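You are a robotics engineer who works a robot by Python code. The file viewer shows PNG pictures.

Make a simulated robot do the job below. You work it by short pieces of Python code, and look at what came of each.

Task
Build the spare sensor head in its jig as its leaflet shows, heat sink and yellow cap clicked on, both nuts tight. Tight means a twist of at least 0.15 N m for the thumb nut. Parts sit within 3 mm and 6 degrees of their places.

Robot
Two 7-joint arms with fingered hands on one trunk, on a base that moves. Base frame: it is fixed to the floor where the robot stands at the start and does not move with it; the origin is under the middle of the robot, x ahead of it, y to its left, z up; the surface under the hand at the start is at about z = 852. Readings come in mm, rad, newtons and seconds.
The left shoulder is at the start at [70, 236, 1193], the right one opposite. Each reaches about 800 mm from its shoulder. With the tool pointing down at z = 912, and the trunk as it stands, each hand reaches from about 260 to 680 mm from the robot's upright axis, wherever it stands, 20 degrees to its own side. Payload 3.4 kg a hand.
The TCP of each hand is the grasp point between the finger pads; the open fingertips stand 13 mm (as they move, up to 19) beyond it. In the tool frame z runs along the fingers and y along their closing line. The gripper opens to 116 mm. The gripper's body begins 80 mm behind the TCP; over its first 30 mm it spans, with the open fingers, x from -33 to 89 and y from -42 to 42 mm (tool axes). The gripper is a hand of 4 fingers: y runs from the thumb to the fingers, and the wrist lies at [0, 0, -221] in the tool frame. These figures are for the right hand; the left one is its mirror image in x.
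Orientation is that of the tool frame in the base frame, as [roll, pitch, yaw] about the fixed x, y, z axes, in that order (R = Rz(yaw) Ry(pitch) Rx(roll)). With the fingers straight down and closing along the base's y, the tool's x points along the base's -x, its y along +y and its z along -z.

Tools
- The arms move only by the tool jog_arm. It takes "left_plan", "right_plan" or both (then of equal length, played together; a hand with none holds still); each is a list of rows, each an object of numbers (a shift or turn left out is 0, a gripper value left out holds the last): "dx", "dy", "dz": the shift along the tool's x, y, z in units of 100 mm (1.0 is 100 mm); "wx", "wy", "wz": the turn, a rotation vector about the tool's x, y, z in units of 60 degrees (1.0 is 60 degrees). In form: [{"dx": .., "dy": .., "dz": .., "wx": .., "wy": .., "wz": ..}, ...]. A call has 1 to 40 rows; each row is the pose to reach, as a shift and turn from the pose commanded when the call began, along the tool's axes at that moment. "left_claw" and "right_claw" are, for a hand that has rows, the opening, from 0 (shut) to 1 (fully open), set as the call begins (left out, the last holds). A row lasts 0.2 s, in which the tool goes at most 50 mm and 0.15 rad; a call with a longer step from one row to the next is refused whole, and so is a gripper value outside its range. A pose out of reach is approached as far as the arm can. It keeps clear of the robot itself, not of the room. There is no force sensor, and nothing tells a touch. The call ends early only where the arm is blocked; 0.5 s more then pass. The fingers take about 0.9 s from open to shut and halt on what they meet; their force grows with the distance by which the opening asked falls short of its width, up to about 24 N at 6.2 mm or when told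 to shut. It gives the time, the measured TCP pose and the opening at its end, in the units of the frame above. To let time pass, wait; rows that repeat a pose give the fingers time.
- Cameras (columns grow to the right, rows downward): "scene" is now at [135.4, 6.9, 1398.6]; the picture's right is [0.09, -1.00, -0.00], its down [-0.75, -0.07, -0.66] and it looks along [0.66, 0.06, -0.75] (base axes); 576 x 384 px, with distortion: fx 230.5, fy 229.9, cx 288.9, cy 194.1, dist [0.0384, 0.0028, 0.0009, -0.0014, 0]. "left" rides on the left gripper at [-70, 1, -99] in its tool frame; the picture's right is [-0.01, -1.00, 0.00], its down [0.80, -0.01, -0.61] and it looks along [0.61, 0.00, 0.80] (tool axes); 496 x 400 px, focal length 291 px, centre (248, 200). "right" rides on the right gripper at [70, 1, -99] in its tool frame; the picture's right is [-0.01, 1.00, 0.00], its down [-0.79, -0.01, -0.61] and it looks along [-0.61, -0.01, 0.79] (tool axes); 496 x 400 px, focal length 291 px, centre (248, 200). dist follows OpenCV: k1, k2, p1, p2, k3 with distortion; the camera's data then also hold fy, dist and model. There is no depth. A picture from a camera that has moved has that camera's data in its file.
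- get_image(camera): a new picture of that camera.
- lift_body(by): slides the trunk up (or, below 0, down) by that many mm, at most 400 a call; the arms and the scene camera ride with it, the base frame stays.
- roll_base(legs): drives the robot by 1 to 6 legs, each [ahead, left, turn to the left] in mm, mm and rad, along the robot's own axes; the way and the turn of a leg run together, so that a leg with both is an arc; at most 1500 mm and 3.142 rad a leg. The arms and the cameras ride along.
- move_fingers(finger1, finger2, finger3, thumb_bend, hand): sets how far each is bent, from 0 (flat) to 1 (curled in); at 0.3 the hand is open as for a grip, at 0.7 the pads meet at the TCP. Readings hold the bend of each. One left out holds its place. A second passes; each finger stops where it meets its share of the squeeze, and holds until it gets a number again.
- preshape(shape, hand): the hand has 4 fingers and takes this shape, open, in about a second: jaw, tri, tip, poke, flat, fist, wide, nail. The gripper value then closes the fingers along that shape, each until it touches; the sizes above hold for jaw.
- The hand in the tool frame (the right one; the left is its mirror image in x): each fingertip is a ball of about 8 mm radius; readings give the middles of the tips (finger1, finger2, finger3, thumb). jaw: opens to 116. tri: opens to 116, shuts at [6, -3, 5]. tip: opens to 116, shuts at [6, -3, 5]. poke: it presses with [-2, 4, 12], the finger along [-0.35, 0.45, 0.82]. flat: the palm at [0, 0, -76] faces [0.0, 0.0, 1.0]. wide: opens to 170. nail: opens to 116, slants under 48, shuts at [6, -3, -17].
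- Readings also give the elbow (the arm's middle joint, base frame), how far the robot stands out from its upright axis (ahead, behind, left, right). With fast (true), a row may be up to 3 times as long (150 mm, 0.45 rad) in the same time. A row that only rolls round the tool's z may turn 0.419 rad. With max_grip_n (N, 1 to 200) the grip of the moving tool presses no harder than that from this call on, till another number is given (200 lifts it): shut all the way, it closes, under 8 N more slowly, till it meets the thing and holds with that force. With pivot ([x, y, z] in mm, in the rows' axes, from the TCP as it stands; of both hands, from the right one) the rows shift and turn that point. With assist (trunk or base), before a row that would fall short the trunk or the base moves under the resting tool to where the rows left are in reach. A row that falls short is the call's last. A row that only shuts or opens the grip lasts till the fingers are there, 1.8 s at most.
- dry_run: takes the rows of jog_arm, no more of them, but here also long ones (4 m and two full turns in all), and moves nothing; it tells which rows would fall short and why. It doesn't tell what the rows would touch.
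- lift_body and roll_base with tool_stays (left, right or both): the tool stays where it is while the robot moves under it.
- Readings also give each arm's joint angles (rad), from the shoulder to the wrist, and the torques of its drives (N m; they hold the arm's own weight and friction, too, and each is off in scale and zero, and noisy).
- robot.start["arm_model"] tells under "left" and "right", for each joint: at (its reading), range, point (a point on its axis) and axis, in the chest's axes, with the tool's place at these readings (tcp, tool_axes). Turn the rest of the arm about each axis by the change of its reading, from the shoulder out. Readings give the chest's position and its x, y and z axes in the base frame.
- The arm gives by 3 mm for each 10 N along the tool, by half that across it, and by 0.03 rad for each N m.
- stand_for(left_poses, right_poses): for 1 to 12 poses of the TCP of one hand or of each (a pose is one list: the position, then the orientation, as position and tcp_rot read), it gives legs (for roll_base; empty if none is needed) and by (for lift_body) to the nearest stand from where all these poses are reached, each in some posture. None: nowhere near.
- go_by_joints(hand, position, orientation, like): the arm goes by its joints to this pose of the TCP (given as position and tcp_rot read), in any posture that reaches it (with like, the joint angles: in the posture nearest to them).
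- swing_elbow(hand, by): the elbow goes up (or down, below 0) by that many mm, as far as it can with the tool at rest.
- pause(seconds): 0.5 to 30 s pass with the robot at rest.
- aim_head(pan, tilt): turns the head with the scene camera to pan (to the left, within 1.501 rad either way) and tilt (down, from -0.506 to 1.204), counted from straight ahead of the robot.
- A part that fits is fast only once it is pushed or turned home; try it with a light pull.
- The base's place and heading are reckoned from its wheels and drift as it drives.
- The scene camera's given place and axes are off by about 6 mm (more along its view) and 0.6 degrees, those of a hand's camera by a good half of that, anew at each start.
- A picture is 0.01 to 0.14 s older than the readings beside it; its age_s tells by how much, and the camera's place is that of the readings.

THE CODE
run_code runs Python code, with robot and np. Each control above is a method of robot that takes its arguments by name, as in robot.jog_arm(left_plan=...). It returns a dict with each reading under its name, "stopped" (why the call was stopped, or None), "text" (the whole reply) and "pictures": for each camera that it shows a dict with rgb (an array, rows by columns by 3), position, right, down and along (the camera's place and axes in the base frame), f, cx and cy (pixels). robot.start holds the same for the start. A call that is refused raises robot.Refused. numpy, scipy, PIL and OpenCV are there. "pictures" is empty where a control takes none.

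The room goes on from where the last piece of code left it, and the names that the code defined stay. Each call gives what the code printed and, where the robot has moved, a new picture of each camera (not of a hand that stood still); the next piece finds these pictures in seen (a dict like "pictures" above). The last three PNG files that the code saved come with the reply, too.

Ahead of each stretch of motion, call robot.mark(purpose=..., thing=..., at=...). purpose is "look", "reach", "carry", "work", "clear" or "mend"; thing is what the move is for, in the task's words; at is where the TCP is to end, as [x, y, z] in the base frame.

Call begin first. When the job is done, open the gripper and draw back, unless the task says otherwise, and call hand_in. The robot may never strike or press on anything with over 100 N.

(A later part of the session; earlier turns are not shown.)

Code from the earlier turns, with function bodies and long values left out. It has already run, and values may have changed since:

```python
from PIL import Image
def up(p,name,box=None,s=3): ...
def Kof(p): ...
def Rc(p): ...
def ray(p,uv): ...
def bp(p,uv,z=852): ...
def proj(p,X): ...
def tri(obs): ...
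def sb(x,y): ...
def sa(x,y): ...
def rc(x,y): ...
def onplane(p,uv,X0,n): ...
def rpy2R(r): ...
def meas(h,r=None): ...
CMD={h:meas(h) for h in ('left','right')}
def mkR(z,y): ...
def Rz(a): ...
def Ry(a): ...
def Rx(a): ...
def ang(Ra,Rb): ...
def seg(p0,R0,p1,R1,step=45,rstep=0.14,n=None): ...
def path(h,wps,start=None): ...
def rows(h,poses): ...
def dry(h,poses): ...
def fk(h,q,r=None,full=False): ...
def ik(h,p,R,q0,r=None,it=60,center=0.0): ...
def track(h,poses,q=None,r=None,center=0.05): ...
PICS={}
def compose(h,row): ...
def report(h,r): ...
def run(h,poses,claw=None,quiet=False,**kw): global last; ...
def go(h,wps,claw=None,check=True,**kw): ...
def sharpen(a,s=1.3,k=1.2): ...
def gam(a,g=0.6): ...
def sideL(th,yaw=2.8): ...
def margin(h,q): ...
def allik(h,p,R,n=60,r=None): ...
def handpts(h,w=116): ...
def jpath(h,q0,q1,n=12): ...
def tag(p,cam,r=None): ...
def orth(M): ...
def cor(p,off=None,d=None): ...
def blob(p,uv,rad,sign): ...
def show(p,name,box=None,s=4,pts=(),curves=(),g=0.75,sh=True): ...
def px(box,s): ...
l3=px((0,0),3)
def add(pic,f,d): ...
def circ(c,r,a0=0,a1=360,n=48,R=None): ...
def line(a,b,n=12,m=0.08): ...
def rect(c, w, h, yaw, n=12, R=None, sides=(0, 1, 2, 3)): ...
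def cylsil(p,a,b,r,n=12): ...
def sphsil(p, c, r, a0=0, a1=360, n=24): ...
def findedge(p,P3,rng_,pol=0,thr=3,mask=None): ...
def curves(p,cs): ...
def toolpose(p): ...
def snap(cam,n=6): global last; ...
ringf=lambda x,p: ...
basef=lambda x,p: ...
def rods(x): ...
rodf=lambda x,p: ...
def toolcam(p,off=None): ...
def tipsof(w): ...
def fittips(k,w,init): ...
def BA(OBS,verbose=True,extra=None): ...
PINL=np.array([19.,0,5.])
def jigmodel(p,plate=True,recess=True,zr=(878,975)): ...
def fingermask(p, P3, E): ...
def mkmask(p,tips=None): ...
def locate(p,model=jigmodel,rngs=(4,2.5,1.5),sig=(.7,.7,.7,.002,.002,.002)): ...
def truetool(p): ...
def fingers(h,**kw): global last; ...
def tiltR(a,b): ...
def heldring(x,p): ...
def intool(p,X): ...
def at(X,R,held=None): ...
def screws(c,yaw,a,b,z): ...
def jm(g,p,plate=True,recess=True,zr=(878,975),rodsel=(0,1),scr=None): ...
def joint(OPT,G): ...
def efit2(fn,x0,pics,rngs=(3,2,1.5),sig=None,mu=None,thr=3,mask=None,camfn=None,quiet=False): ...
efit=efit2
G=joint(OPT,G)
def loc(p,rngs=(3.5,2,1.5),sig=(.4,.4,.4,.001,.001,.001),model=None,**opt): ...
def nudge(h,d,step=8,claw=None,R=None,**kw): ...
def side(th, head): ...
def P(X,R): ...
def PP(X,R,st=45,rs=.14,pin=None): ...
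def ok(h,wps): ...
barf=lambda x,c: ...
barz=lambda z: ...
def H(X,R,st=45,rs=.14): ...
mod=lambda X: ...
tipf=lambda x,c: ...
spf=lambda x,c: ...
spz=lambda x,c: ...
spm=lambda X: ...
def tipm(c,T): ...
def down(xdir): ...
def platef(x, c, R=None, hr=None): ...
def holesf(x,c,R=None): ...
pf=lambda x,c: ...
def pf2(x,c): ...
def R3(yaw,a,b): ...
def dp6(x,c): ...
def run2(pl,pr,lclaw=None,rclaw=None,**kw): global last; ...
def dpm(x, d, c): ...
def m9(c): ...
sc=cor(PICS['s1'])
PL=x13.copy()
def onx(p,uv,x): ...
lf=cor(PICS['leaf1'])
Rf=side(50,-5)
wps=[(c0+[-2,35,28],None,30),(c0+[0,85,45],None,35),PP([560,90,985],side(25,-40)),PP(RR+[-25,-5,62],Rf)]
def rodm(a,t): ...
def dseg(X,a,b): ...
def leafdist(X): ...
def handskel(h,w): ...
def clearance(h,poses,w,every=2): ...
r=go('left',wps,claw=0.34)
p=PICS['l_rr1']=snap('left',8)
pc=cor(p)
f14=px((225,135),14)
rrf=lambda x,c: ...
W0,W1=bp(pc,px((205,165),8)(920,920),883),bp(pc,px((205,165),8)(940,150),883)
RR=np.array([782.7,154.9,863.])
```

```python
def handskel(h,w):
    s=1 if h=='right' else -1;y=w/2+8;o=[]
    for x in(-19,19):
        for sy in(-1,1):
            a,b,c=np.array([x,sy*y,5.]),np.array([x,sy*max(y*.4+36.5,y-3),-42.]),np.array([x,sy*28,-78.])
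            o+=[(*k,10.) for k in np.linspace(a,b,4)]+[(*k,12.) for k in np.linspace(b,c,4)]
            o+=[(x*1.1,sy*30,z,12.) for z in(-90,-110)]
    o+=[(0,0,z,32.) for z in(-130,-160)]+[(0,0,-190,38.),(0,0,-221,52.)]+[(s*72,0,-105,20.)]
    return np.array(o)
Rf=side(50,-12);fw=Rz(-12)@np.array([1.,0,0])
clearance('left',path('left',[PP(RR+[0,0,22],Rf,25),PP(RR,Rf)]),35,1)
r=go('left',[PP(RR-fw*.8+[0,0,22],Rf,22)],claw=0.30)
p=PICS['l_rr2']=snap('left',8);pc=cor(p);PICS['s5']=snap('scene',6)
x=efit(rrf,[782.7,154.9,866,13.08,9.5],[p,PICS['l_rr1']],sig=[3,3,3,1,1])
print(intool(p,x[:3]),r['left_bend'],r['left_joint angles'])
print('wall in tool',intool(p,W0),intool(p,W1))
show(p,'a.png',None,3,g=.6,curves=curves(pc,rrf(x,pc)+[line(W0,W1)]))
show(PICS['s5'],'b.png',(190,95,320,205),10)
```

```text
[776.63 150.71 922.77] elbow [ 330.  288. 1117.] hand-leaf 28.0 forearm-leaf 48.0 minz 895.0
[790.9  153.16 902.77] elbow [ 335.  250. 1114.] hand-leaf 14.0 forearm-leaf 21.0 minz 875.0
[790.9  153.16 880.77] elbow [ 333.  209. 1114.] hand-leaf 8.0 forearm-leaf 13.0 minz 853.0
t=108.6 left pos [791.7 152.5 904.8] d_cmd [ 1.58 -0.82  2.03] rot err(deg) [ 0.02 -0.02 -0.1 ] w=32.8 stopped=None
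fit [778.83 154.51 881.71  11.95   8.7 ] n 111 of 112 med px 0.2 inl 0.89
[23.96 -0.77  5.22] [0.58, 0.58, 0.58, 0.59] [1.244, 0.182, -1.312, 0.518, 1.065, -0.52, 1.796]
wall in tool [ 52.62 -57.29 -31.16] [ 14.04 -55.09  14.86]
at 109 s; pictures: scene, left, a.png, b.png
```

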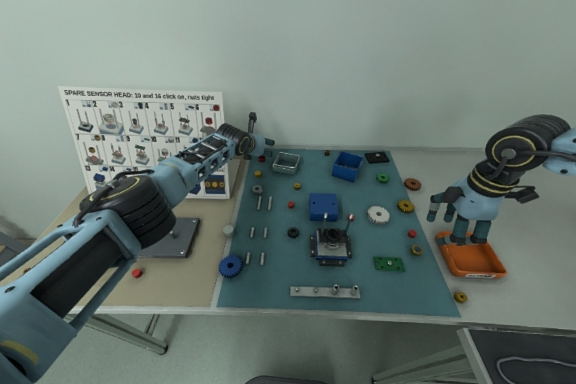

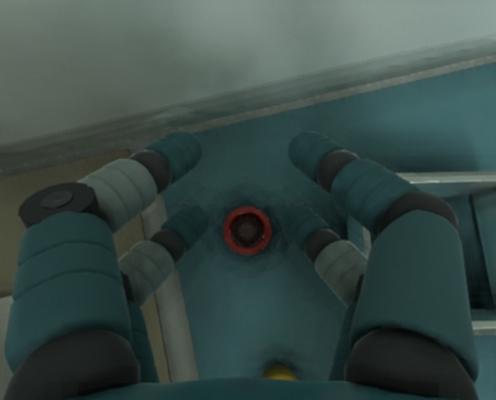

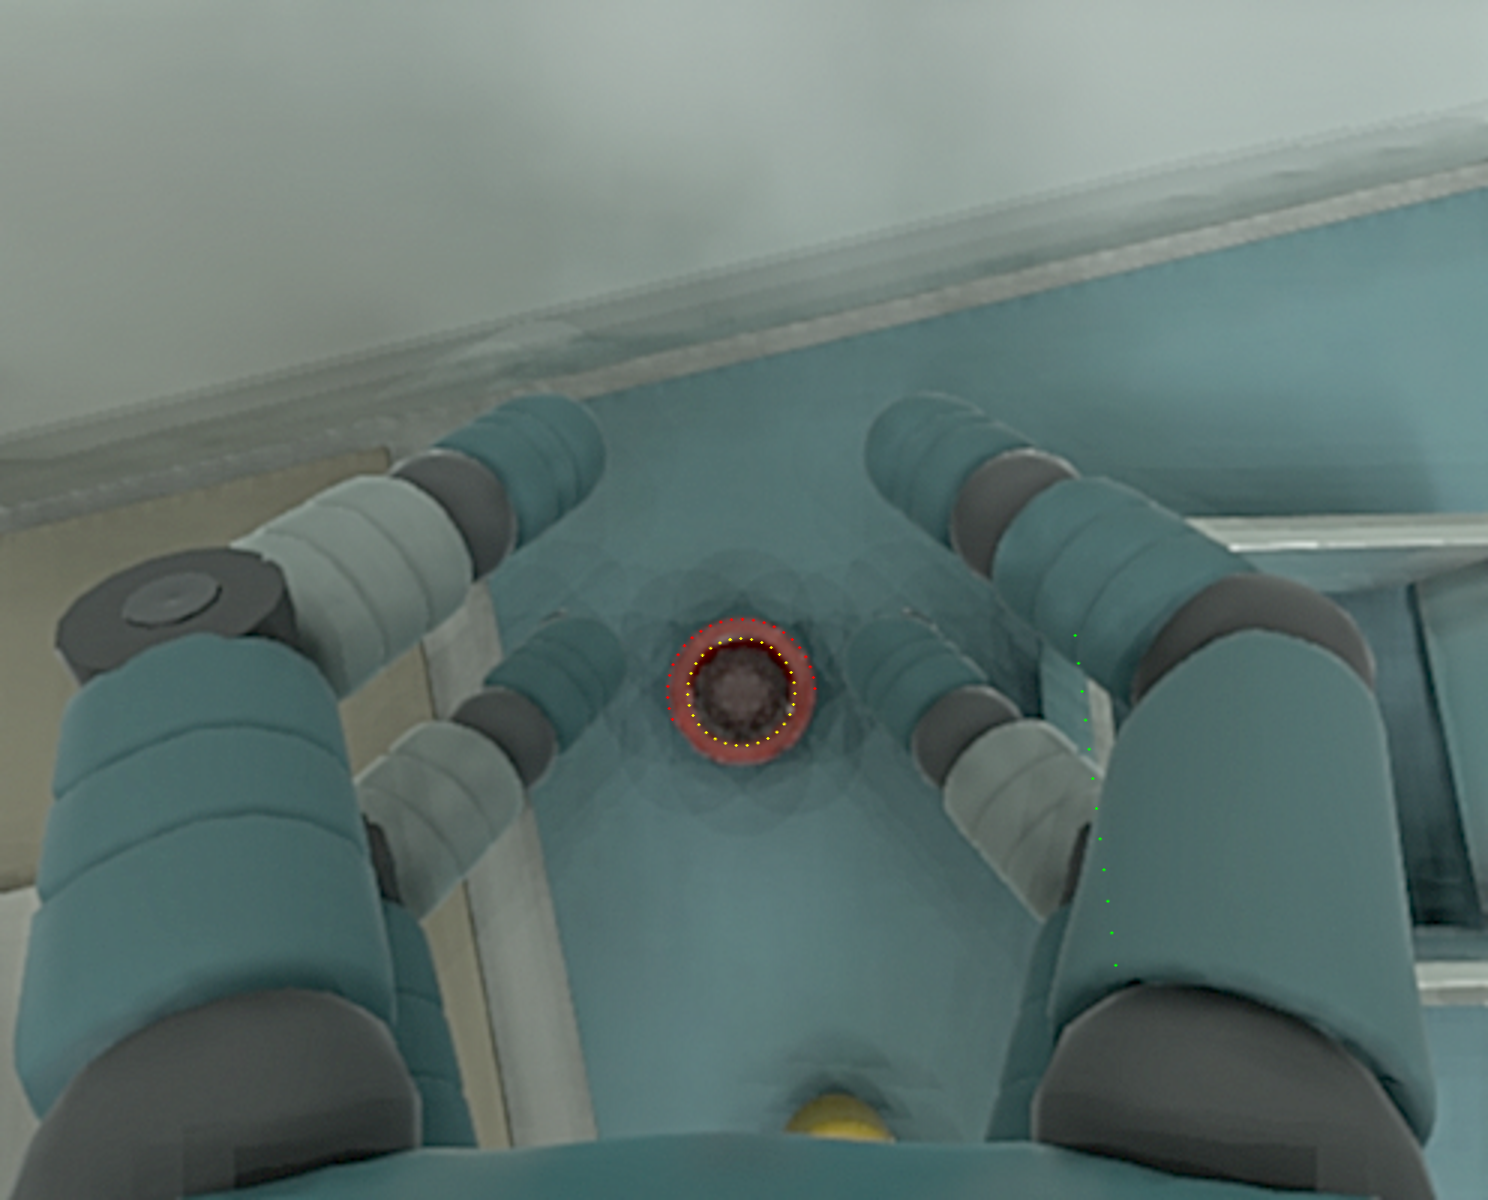

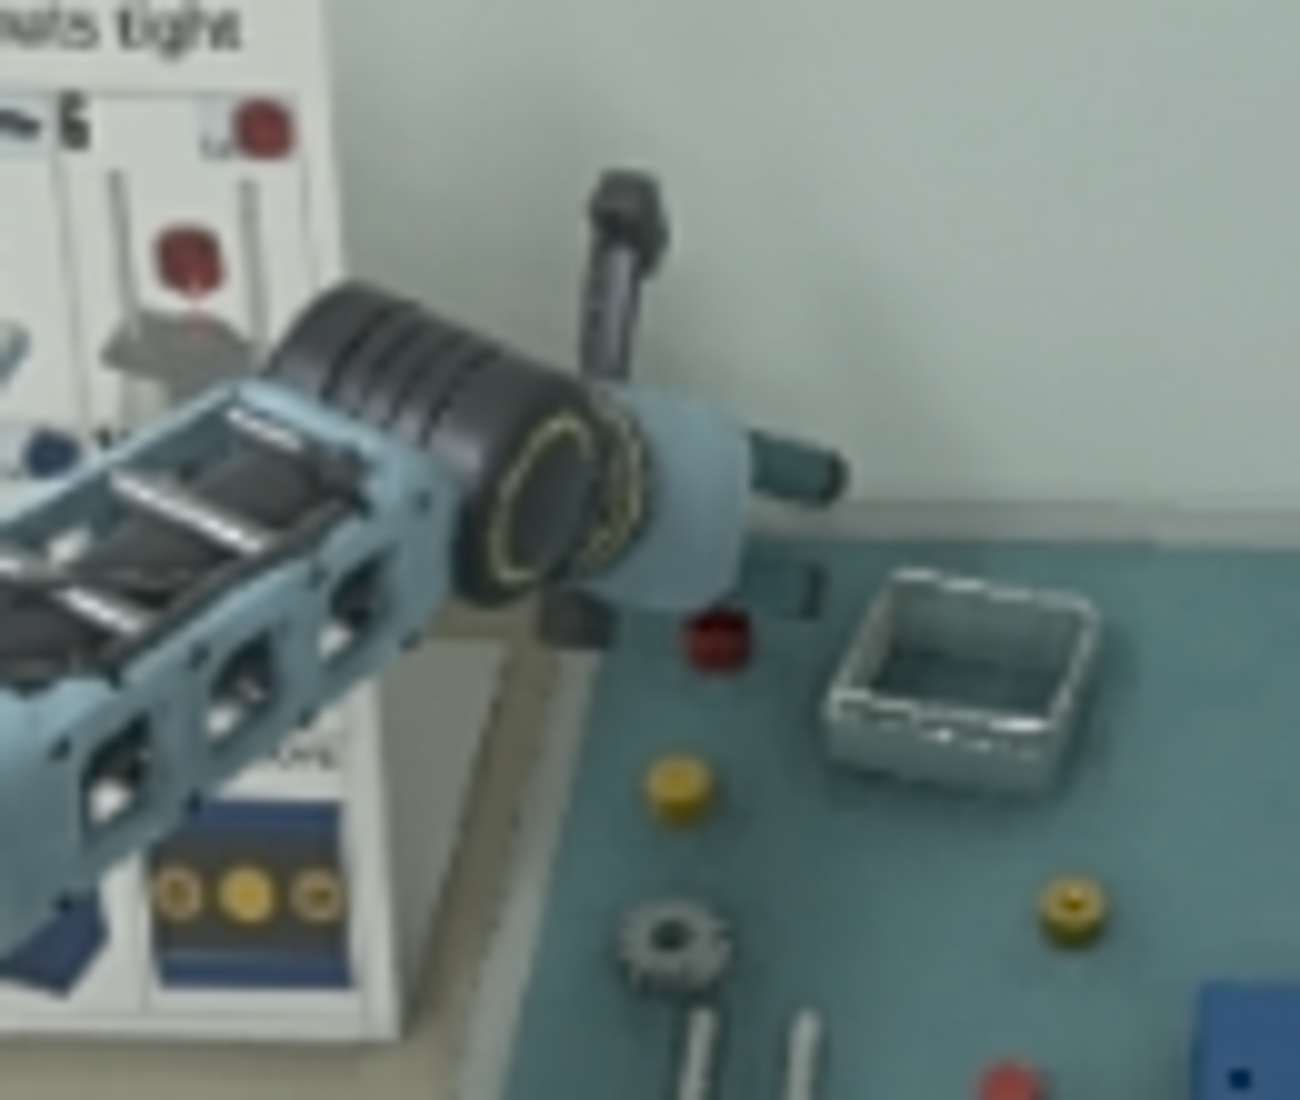

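```python
rr2=lambda x,c:[(circ(x[:3],x[3],-80,80,24),(1,-.6,-.6)),(circ(x[:3],x[3],100,260,24),(1,-.6,-.6)),(circ(x[:3],x[4],n=32),-1)]
for z in(862,866,870):
  for k in('l_rr1','l_rr2'):
    q=PICS[k];X=bp(cor(q),(236,195) if k=='l_rr1' else (247,230),z);x=efit(lambda x,c:rrf([x[0],x[1],z,x[2],x[3]],c),[X[0],X[1],13,9.5],[q])
show(p,'a.png',(212,195,282,265),14,g=.6)
show(PICS['s1'],'b.png',(250,148,276,182),30,g=.8)
```

```text
fit [783.72 154.94  13.35   9.68] n 56 of 56 med px 0.12 inl 0.96
fit [781.23 153.89  13.48   9.94] n 52 of 56 med px 0.13 inl 0.92
fit [782.72 154.87  13.08   9.48] n 56 of 56 med px 0.12 inl 0.96
fit [780.76 153.99  13.14   9.7 ] n 52 of 56 med px 0.13 inl 0.92
fit [781.73 154.8   12.82   9.29] n 56 of 56 med px 0.12 inl 0.96
fit [780.28 154.08  12.81   9.45] n 52 of 56 med px 0.13 inl 0.92
at 109 s; pictures: a.png, b.png
```

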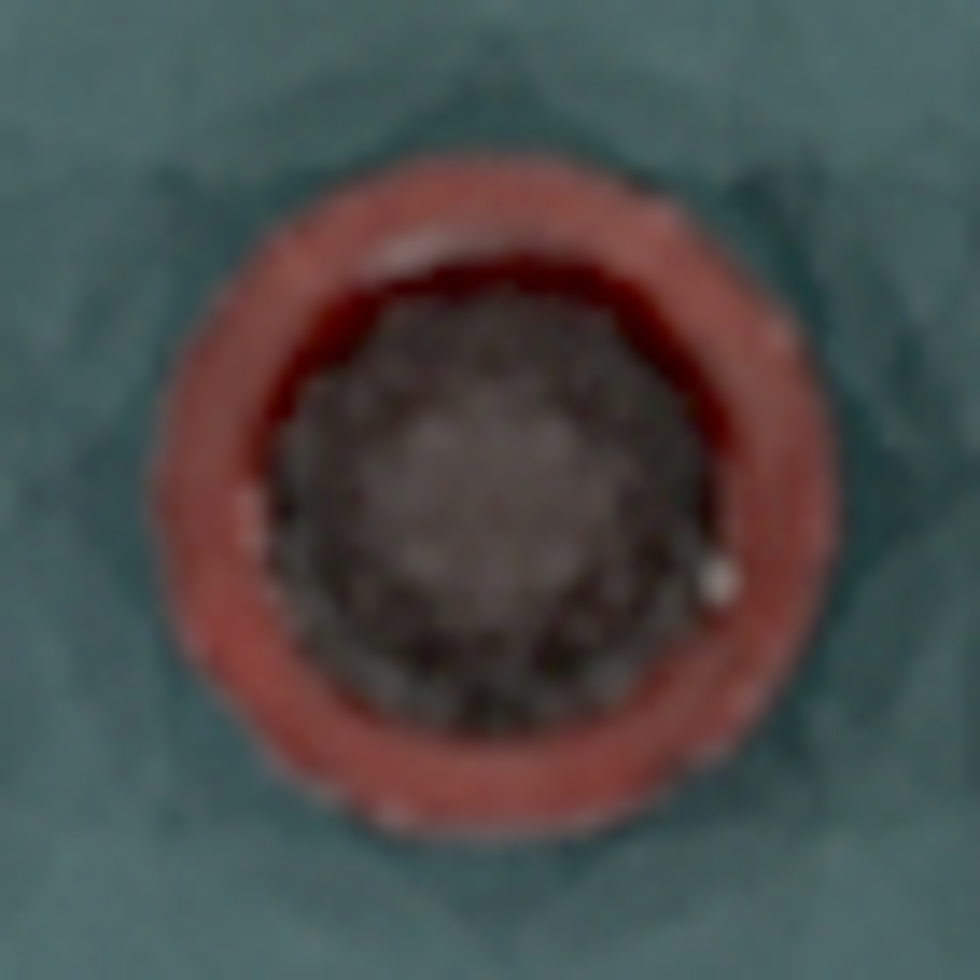

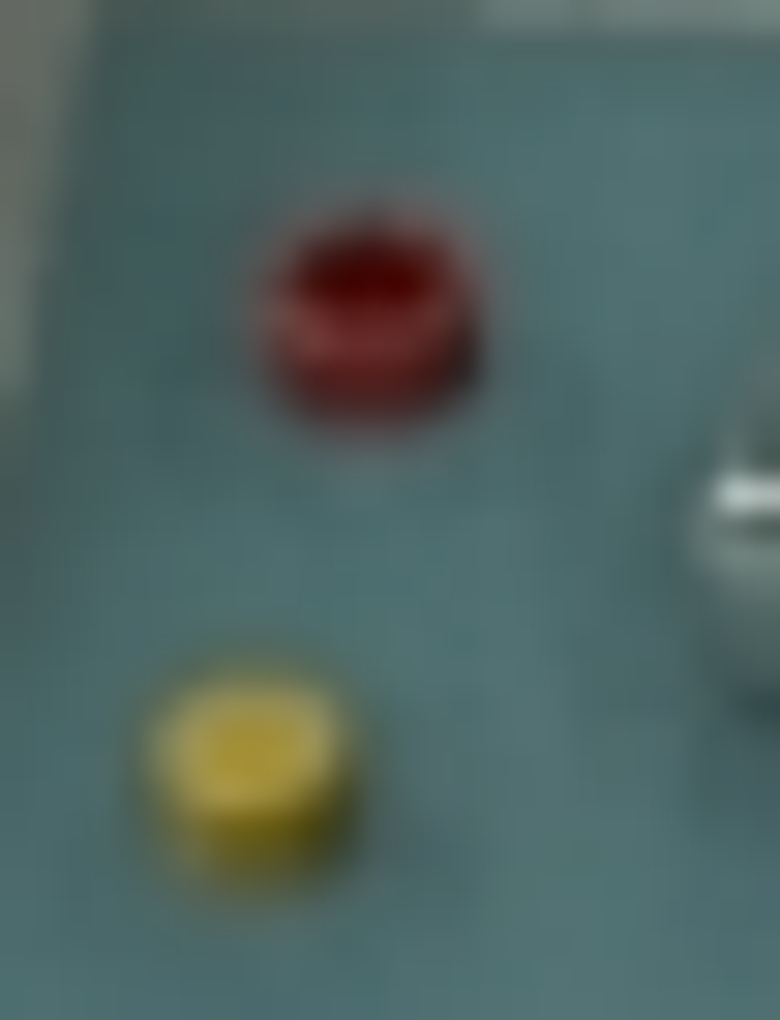

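```python
t,R=truetool(p);pin=t+R@PINL;print(pin)
d=np.array([780.9,154.0,862.8])-fw*.8-pin;print(d)
r=nudge('left',d,6)
p=PICS['l_rr3']=snap('left',6);pc=cor(p)
rz=lambda x,c:rrf([x[0],x[1],865.2,x[2],x[3]],c)
x=efit(rz,[780.9,154,13.15,9.7],[p]);print(intool(p,[x[0],x[1],862.5]))
show(p,'a.png',None,3,g=.6,curves=curves(pc,rz(x,pc)+[line(W0,W1)]))
```

```text
[781.94 154.62 885.65]
[ -1.82  -0.46 -22.85]
t=110.2 left pos [789.  153.6 881.4] d_cmd [0.71 0.74 1.48] rot err(deg) [ 0.09 -0.21 -0.08] w=32.8 stopped=None
fit [781.62 154.91  13.05   9.84] n 54 of 56 med px 0.24 inl 0.83
[18.63 -0.66  6.05]
at 110 s; pictures: scene, left, a.png
```

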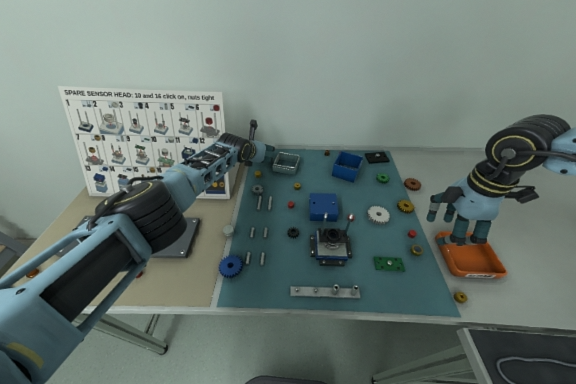

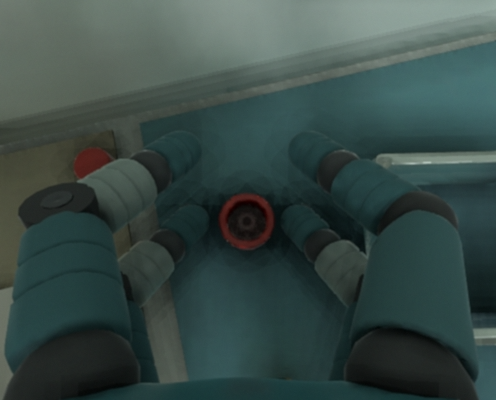

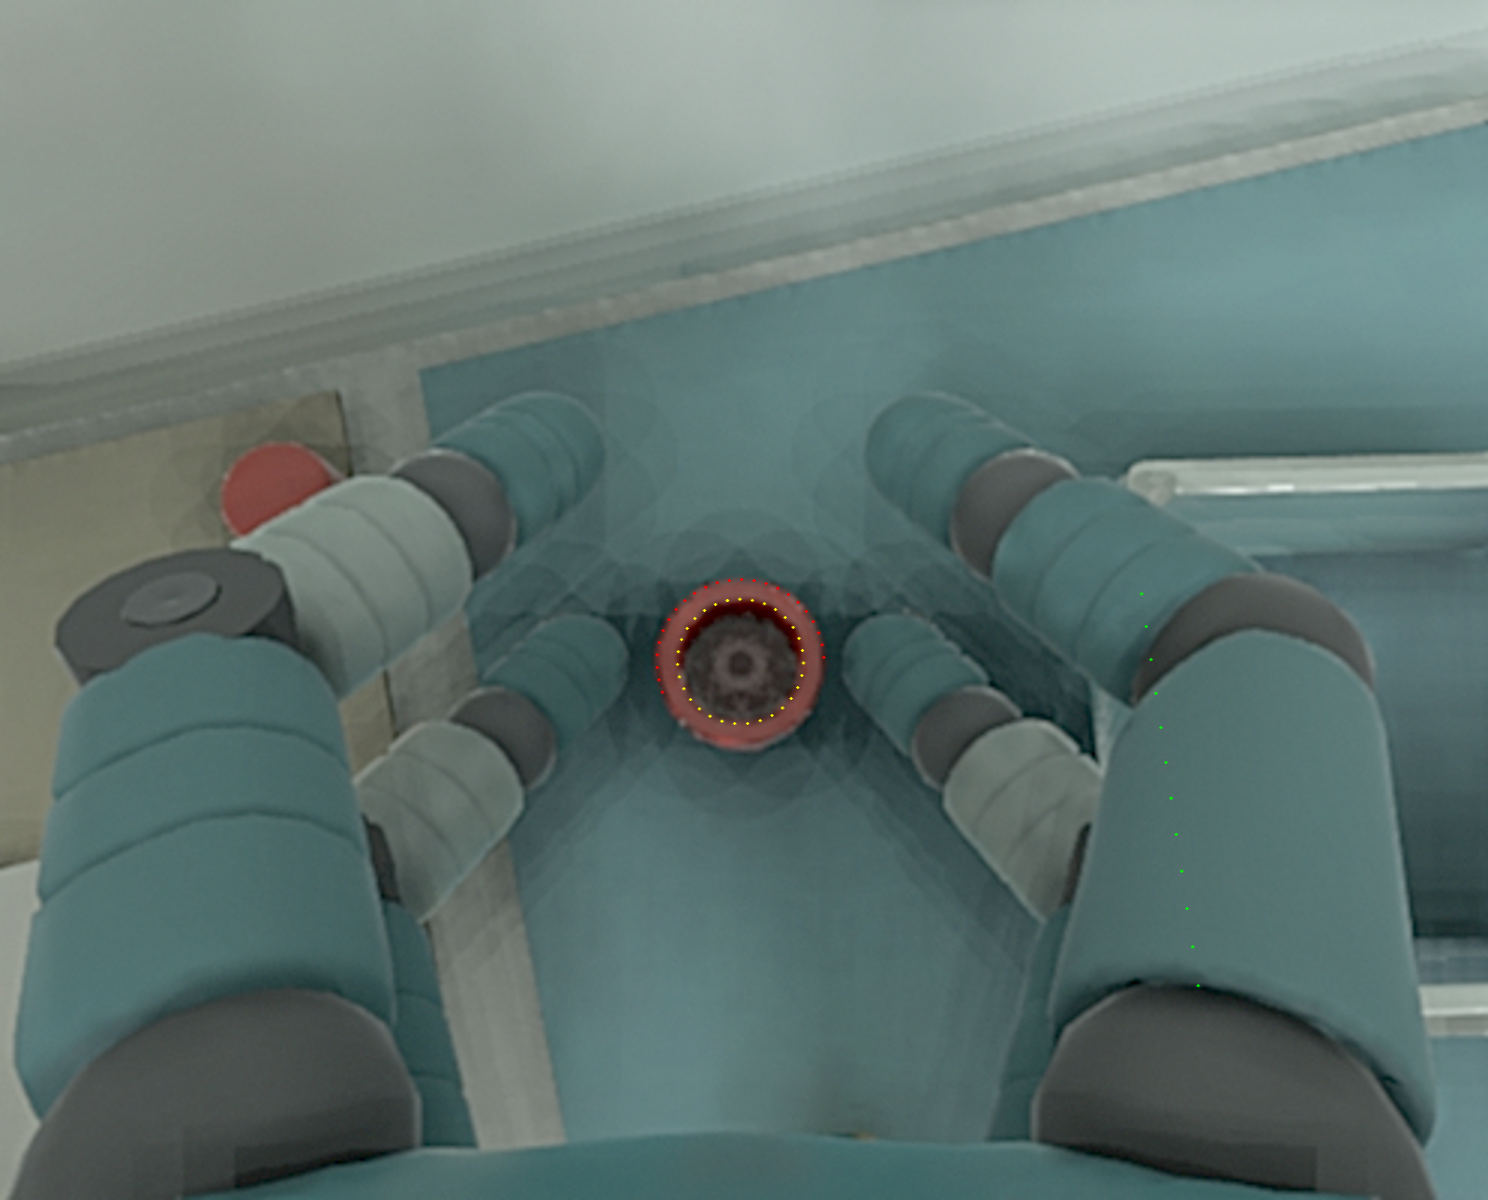

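```python
r=fingers('left',finger2=0.7,finger3=0.7)
p=PICS['l_rr4']=snap('left',6);pc=cor(p)
x=efit(rz,x,[p]);RT=np.array([x[0],x[1],865.2]);HELD=intool(p,RT);HELDcam=(RT-pc['position'])@Rc(pc);print(HELD)
a=show(p,None,(196,175,296,265),8,g=.6,curves=curves(pc,rz(x,pc)))
Rk=side(50,G[2]-90)
robot.mark(purpose='carry',thing='red ring (step 6)',at=at([PL[0],PL[1],923],Rk).tolist())
r=go('left',[(CMD['left'][0]+[0,0,12],None,6),(CMD['left'][0]+[-4,-1,30],None,10)])
p=PICS['l_rr5']=snap('left',6);pc=cor(p);X=pc['position']+Rc(pc)@HELDcam
b=show(p,None,(196,175,296,265),8,g=.6,curves=curves(pc,rrf([*X,x[2],x[3]],pc)))
Image.fromarray(np.hstack([a,b])).save('a.png')
Cb=np.array([PL[0],-77.0])
wps=[H([745,140,935],Rf,30),H([600,75,1000],side(50,-45)),H([460,-15,1022],Rk),H([446,-62,1026],Rk,25),H([*Cb,1023],Rk,10),H([*Cb,1012],Rk,10),H([*Cb,945],Rk,22),H([*Cb,932],Rk,7)]
clearance('left',path('left',wps)[:8],33);print(ok('left',wps))
```

```text
t=111.3 left pos [788.3 154.  881.7] d_cmd [0.01 1.14 1.78] rot err(deg) [ 0.09 -0.21 -0.08] w=34.8 stopped=None
[0.58, 0.61, 0.62, 0.59] [[-19.3, 25.4, 5.3], [18.4, 19.2, 8.1], [18.9, -18.1, 7.0], [-18.3, -25.2, 5.0]]
fit [783.11 155.14  13.09   9.68] n 48 of 56 med px 0.31 inl 0.69
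[15.77  0.25  5.24]
t=113.6 left pos [783.9 151.4 911.7] d_cmd [-0.39 -0.46  1.78] rot err(deg) [ 0.09 -0.21 -0.14] w=34.8 stopped=None
[767.62 145.17 930.19] elbow [ 327.  305. 1119.] hand-leaf 23.0 forearm-leaf 55.0 minz 902.0
[721.58 124.88 963.45] elbow [ 311.  352. 1123.] hand-leaf 37.0 forearm-leaf 104.0 minz 936.0
[662.87  97.68 989.45] elbow [ 291.  389. 1130.] hand-leaf 56.0 forearm-leaf 150.0 minz 962.0
[ 604.15   70.49 1015.45] elbow [ 275.  412. 1139.] hand-leaf 102.0 forearm-leaf 191.0 minz 988.0
[ 580.13   55.22 1019.12] elbow [ 273.  415. 1139.] hand-leaf 124.0 forearm-leaf 200.0 minz 991.0
OK
at 114 s; pictures: scene, left, a.png
```

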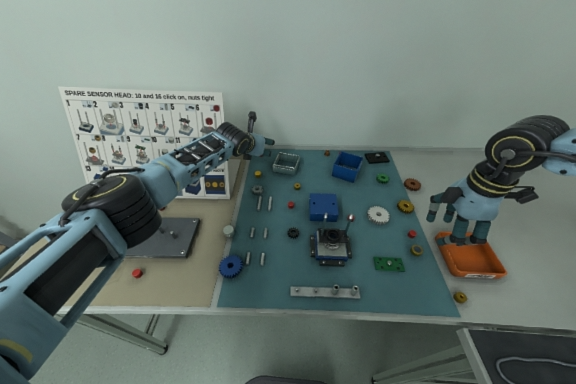

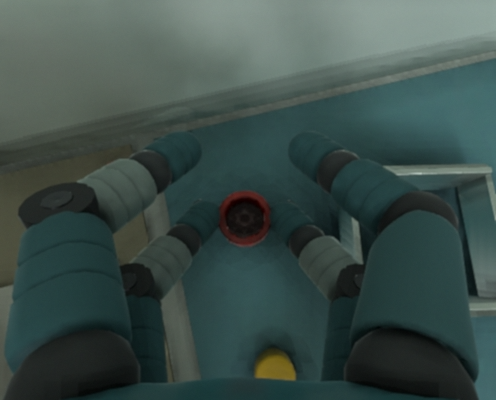

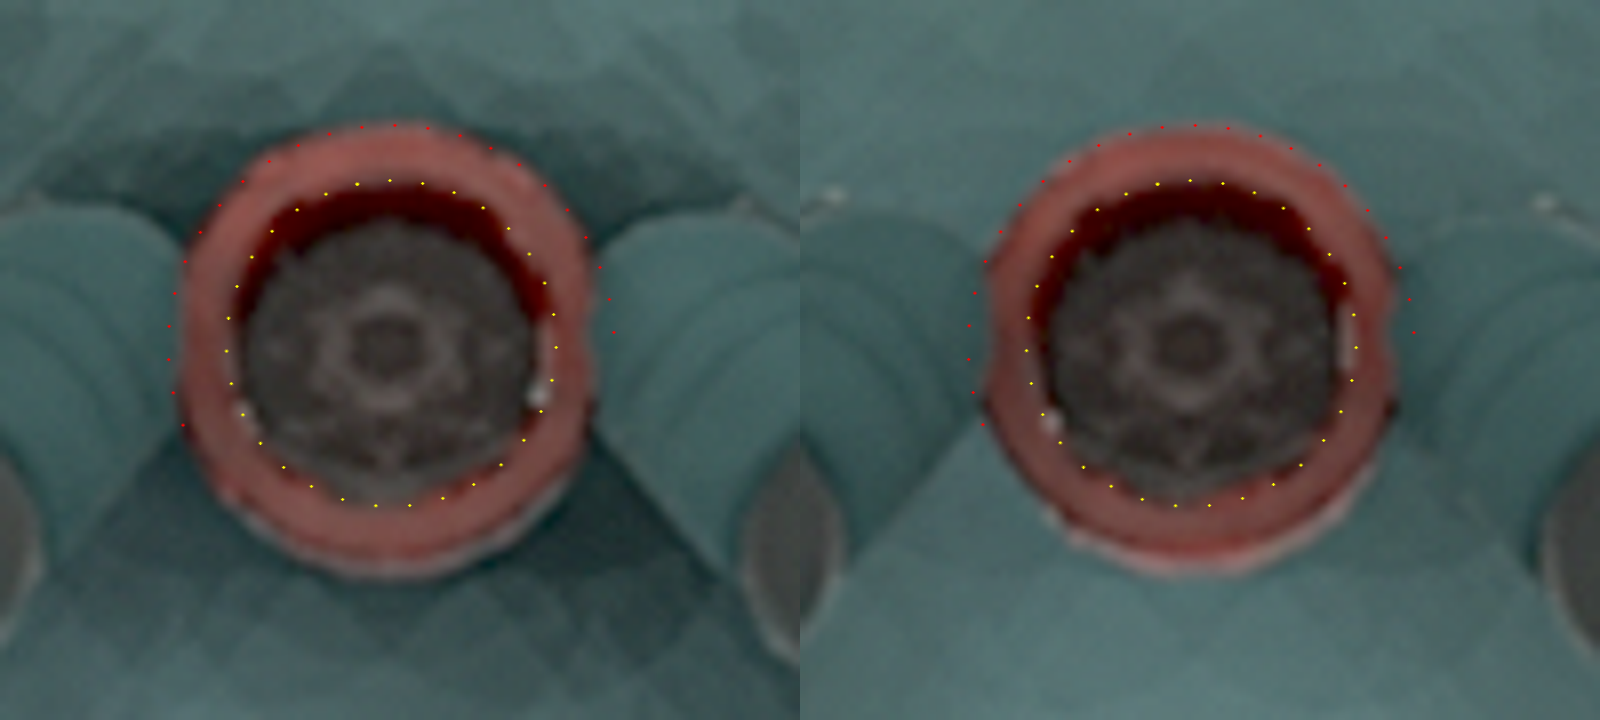

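```python
r=go('left',wps)
print(r['left_joint angles'])
p=PICS['l_rr6']=snap('left',8);pc=loc(p,recess=False,rodsel=(0,1),zr=(935,975),scr=['s_ln','s_lf','s_nr','s_fr','s_nl','s_fl'])
X=pc['position']+Rc(pc)@HELDcam;print('top',X,X[:2]-Cb)
rrm=lambda X:[circ(X,13.1),circ(X,9.7),circ(X-[0,0,12.5],13.1,30,150,12)]
bossm=lambda c:[circ([c[0],c[1],913.7],16.4),circ([c[0],c[1],913.7],14.1)]+rect([c[0],c[1],908],68.4,34.2,PL[3])
show(p,'a.png',(170,150,330,330),7,curves=curves(pc,rrm(X)+bossm(Cb)),g=.6)
```

```text
t=119.8 left pos [443.9 -82.5 948.8] d_cmd [-1.02  0.63  1.35] rot err(deg) [ 0.16 -0.2  -0.  ] w=35.3 stopped=None
[1.196, 0.574, -1.454, 1.791, 1.613, -0.742, 1.073]
fit [-0.44  0.44 -0.36 -0.    0.   -0.  ] n 125 of 206 med px 0.26 inl 0.92
 delta [-0.44  0.44 -0.36] [-0.03  0.06 -0.12]
top [444.08 -76.43 932.82] [-0.83  0.57]
at 120 s; pictures: scene, left, a.png
```

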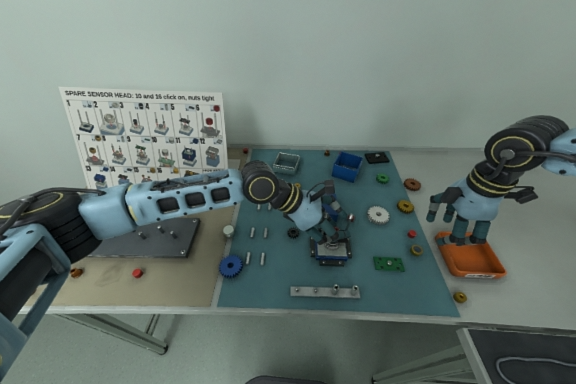

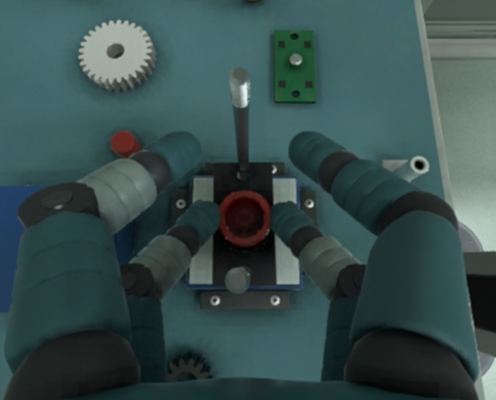

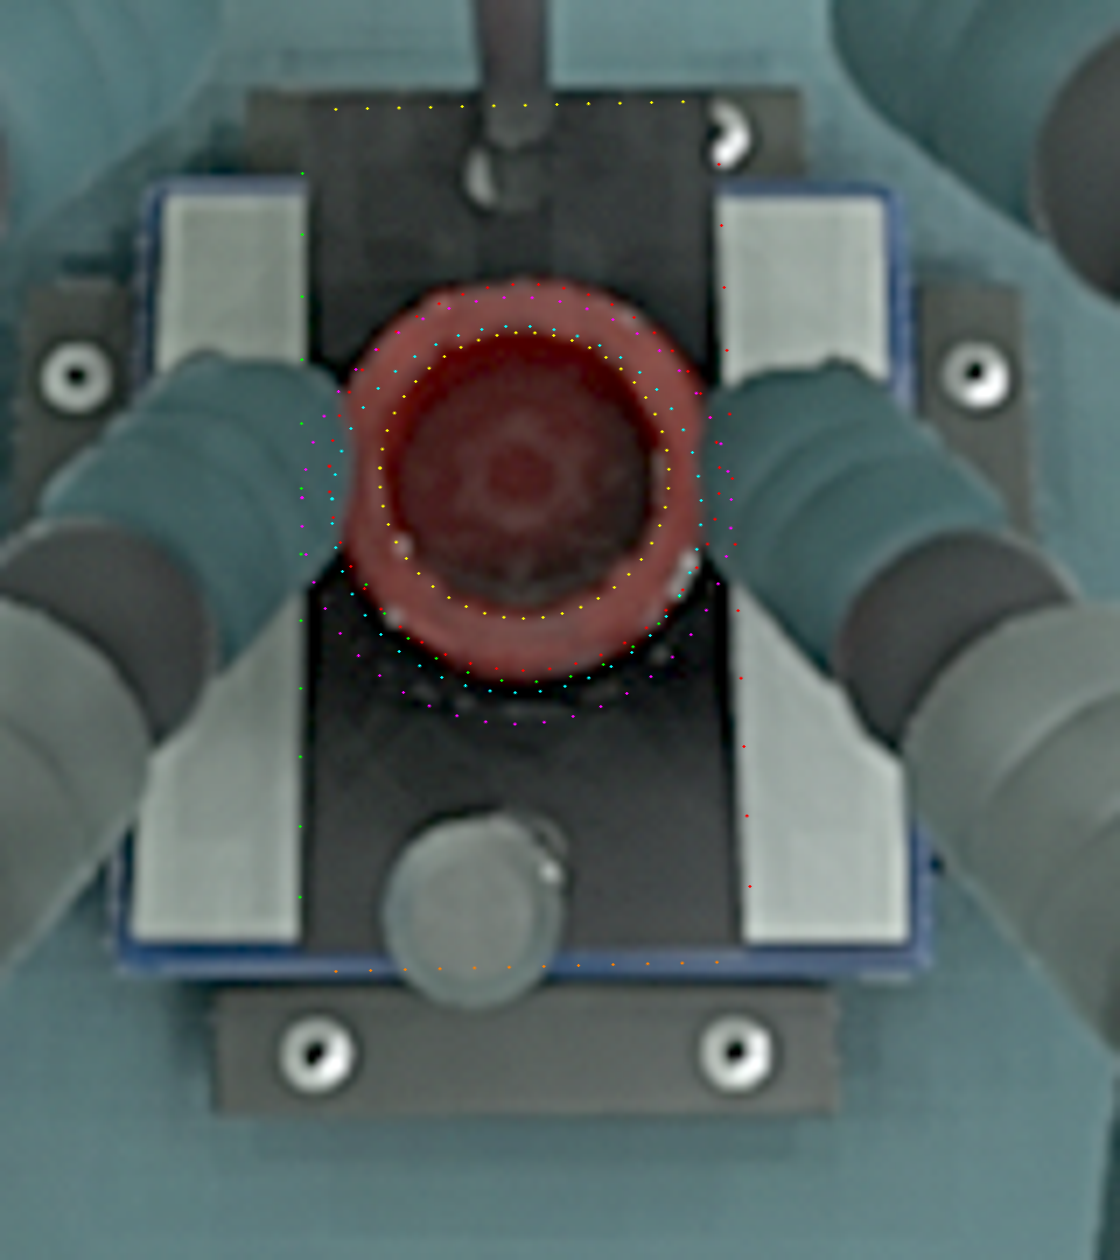

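```python
PICS['l_dp13']['key']='a';p['key']='b'
def plf(x,c):
    rs=rect(x[:3],x[4],x[5],x[3],20)
    if c['key']=='a': return [(rs[0],-1),(rs[1][:5],-1),(rs[1][13:],-1),(rs[3][:7],-1),(rs[3][15:],-1),(rs[2][:7],1),(rs[2][13:],1)]
    return [(rs[0][:5],-1),(rs[0][15:],-1),(rs[1][:6],-1),(rs[1][14:18],-1),(rs[3][2:6],-1),(rs[3][14:],-1)]
xq=efit(plf,[444.9,-77.5,907,93,68,34],[PICS['l_dp13'],p],(4,2.5,1.5),sig=[2,2,3,2,.5,.3])
xq2=efit(plf,xq,[p],(3,2,1.5),sig=[2,2,.01,2,.01,.01])
print(X[:2]-xq2[:2])
show(p,'a.png',(170,150,330,330),6,curves=curves(pc,plf(xq,pc)+[circ([xq[0],xq[1],xq[2]+5.7],16.4)]),g=.45)
```

```text
fit [445.09 -77.98 910.35  93.16  68.06  33.4 ] n 71 of 88 med px 0.11 inl 0.96
fit [445.09 -77.99 910.35  93.16  68.06  33.4 ] n 28 of 30 med px 0.09 inl 1.0
[-1.01  1.56]
Traceback (most recent call last):
  File "code74", line 10, in <module>
    show(p,'a.png',(170,150,330,330),6,curves=curves(pc,plf(xq,pc)+[circ([xq[0],xq[1],xq[2]+5.7],16.4)]),g=.45)
                                                        ~~~^^^^^^^
  File "code74", line 5, in plf
    if c['key']=='a': return [(rs[0],-1),(rs[1][:5],-1),(rs[1][13:],-1),(rs[3][:7],-1),(rs[3][15:],-1),(rs[2][:7],1),(rs[2][13:],1)]
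       ~^^^^^^^
KeyError: 'key'
at 120 s; pictures: none, as the robot has not moved
```

```python
PL=np.array([445.1,-78.0,910.1,93.1]);Cb=PL[:2].copy()
bossm=lambda c:[circ([c[0],c[1],915.8],16.3),circ([c[0],c[1],915.8],14.0)]+rect([c[0],c[1],910.1],68,33.5,PL[3])
ROPT=dict(recess=False,rodsel=(1,),zr=(935,975),scr=['s_ln','s_lf','s_nr','s_fr','s_nl','s_fl'])
r=nudge('left',[1.1,-1.55,-3.5],2.2)
p=PICS['l_rr7']=snap('left',6);pc=loc(p,**ROPT)
X=pc['position']+Rc(pc)@HELDcam;print('top',X,X[:2]-Cb)
show(p,'a.png',(185,165,305,295),8,curves=curves(pc,rrm(X)+bossm(Cb)),g=.45)
```

```text
t=120.5 left pos [445.4 -84.4 944.8] d_cmd [-0.62  0.28  0.85] rot err(deg) [ 0.22 -0.16 -0.11] w=35.3 stopped=None
fit [-1.11 -0.81 -0.09 -0.    0.   -0.  ] n 107 of 174 med px 0.23 inl 0.92
 delta [-1.11 -0.81 -0.09] [-0.1   0.04 -0.04]
top [445.52 -78.37 929.02] [ 0.42 -0.37]
at 121 s; pictures: scene, left, a.png
```

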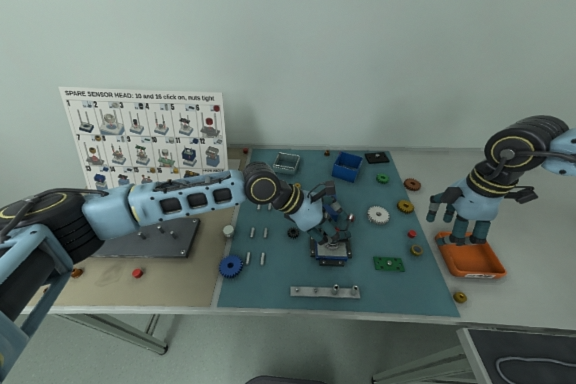

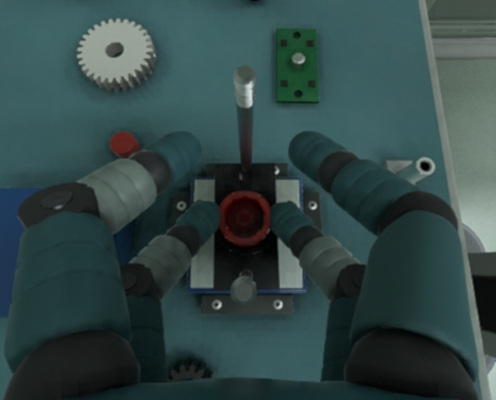

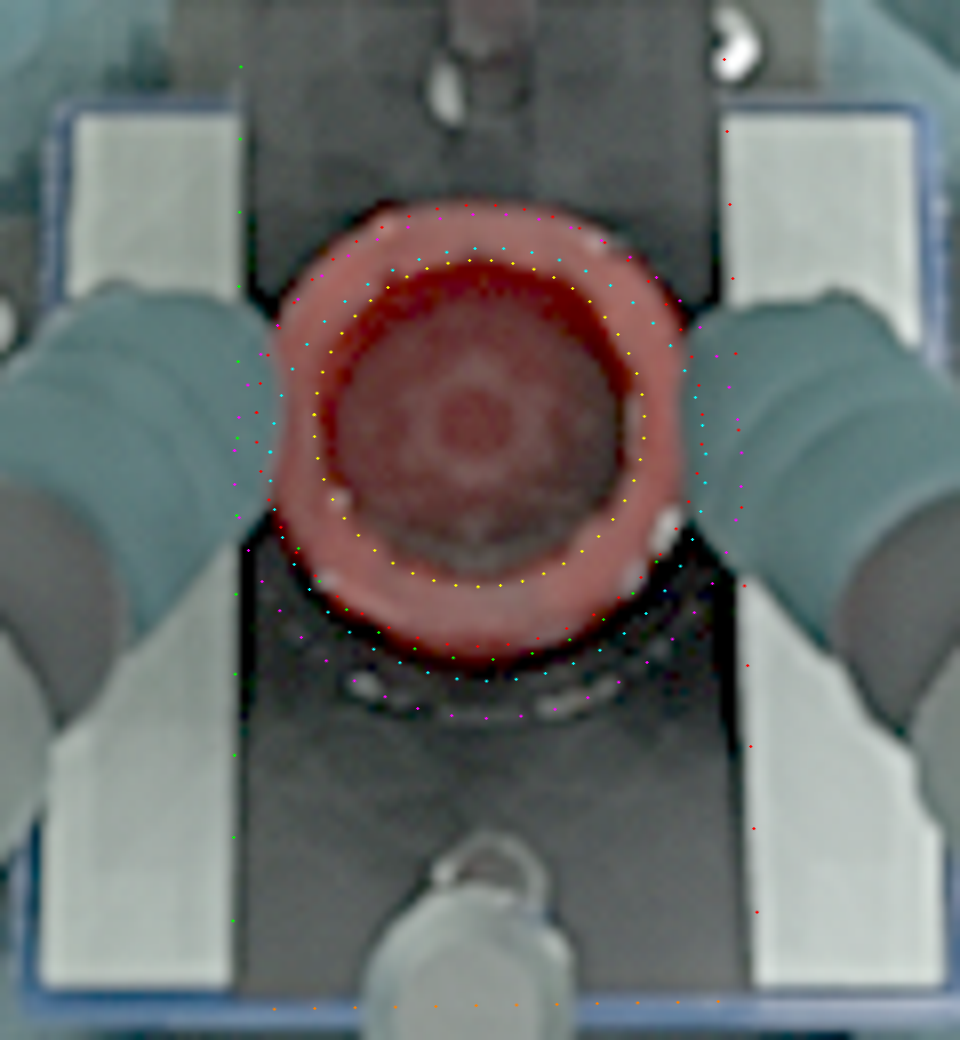

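```python
r=nudge('left',[-.3,.3,-3.0],3)
p=PICS['l_rr8']=snap('left',4);pc=loc(p,**ROPT)
X=pc['position']+Rc(pc)@HELDcam;print('top',X,X[:2]-Cb)
a=show(p,None,(195,175,295,275),8,g=.45)
robot.mark(purpose='clear',thing='red ring (step 6)',at=(CMD['left'][0]+[0,80,40]).tolist())
r=fingers('left',finger2=0.55,finger3=0.55)
p=PICS['l_rr9']=snap('left',6);pc=loc(p,**ROPT)
rr3=lambda x,c:[(circ(x[:3],13.1,-170,-10,24),(1,-.3,-.3)),(circ(x[:3],9.7,n=32),-1)]
x=efit(rr3,[*Cb,922.6],[p],sig=[1,1,3])
b=show(p,None,(195,175,295,275),8,g=.45,curves=curves(pc,rrm(x)))
Image.fromarray(np.hstack([a,b])).save('a.png')
```

```text
t=121.4 left pos [445.  -83.9 942.7] d_cmd [-0.72  0.48  1.75] rot err(deg) [ 0.22 -0.16 -0.11] w=35.3 stopped=None
fit [-0.05  0.67  0.62 -0.   -0.   -0.  ] n 108 of 174 med px 0.27 inl 0.94
 delta [-0.05  0.67  0.62] [-0.   -0.02 -0.03]
top [445.1  -77.84 926.2 ] [0.   0.16]
t=122.3 left pos [444.8 -84.2 942.7] d_cmd [-0.92  0.18  1.75] rot err(deg) [ 0.22 -0.16 -0.11] w=35.3 stopped=None
[0.58, 0.54, 0.55, 0.59] [[-19.3, 25.4, 5.3], [19.5, 31.0, 5.5], [19.3, -30.0, 5.1], [-18.3, -25.2, 5.0]]
fit [-0.2   0.66  0.46 -0.    0.   -0.  ] n 127 of 174 med px 0.31 inl 0.85
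 delta [-0.2   0.66  0.46] [-0.01  0.   -0.04]
fit [444.79 -78.24 924.03] n 51 of 56 med px 0.17 inl 0.88
at 122 s; pictures: scene, a.png
```

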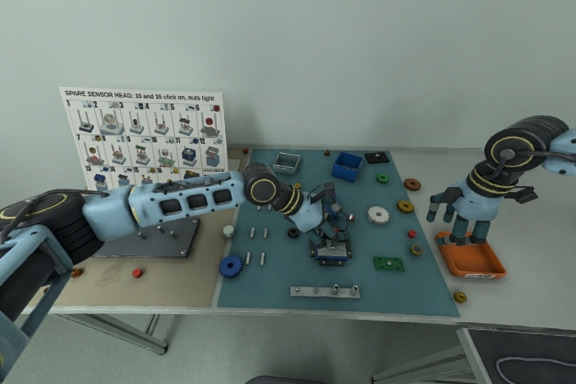

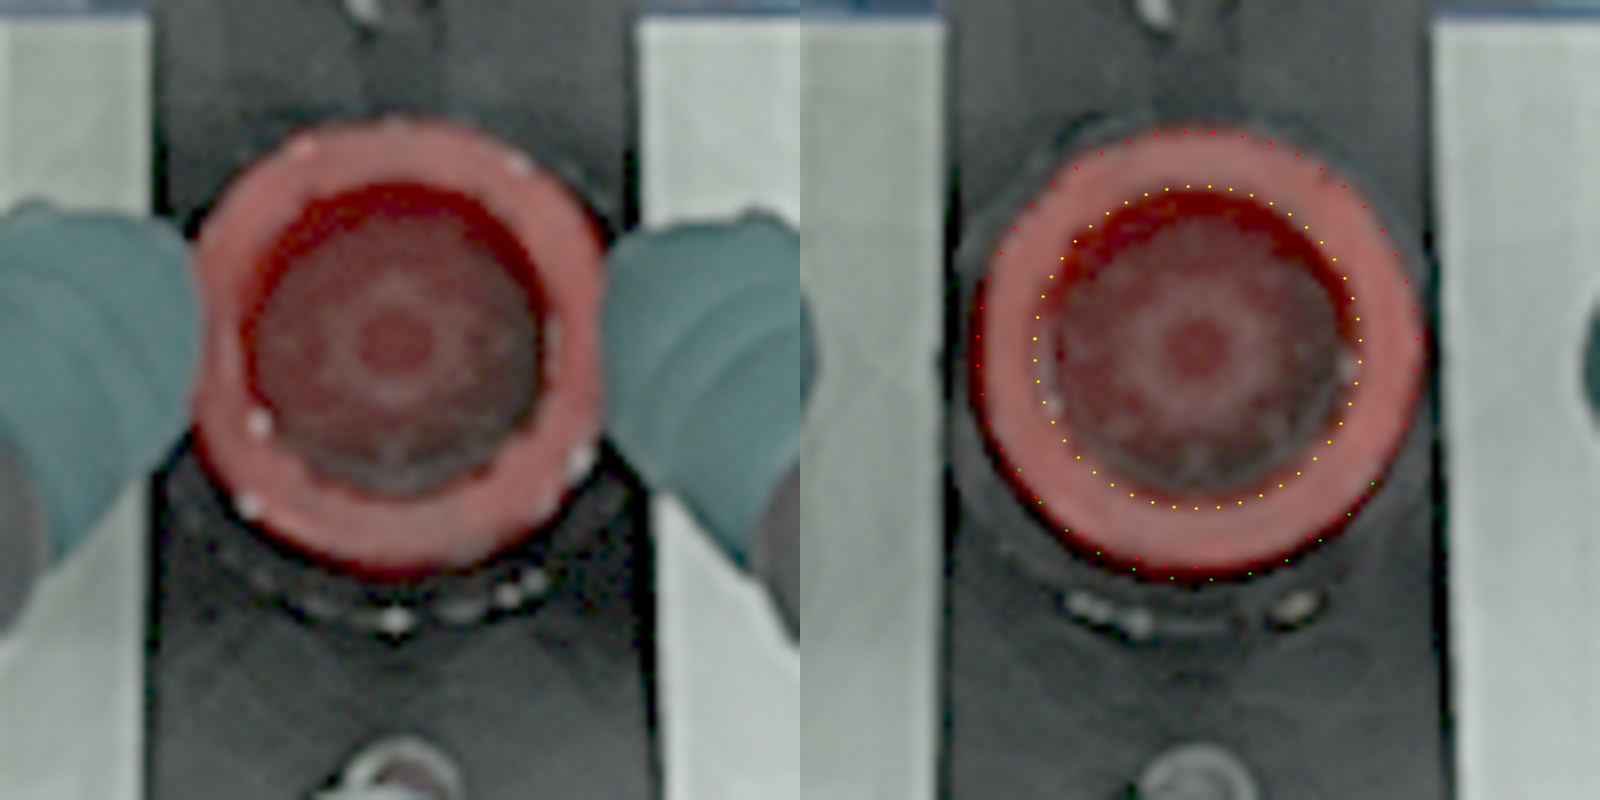

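```python
RRc=np.array([444.85,-78.2,923.3])
pr=PICS['r_se1']=snap('right',8);prc=loc(pr,recess=False,rodsel=(),scr=['s_rn','s_rf','s_nr','s_fr'],sig=(.6,.6,.6,.0015,.0015,.0015))
sef=lambda x,c:[(circ(x[:3],x[3],n=32),0),(circ(x[:3],x[4],n=32),(-1,-.6,1))]
xs=efit(sef,[446.8,-292,868.8,11.3,8.3],[pr,PICS['r0'],PICS['l_ring1']],(3,2,1.5))
show(pr,'a.png',(150,80,330,360),5,curves=curves(prc,sef(xs,prc)+[circ(RRc,13.1),circ(RRc,9.7)]+jm(G,prc,recess=False)))
a=show(PICS['l_ring1'],None,(205,10,245,50),16,curves=curves(cor(PICS['l_ring1']),sef(xs,None)+[circ([xs[0],xs[1],852.7],9.2)]));b=show(pr,None,(225,110,265,150),16)
Image.fromarray(np.hstack([a,b])).save('b.png')
```

```text
fit [-0.25 -1.11  0.94  0.   -0.    0.  ] n 99 of 116 med px 0.15 inl 0.96
 delta [-0.25 -1.11  0.94] [ 0.06 -0.05  0.09]
fit [ 446.59 -292.45  869.69   12.76    8.76] n 186 of 192 med px 0.2 inl 0.88
at 122 s; pictures: a.png, b.png
```

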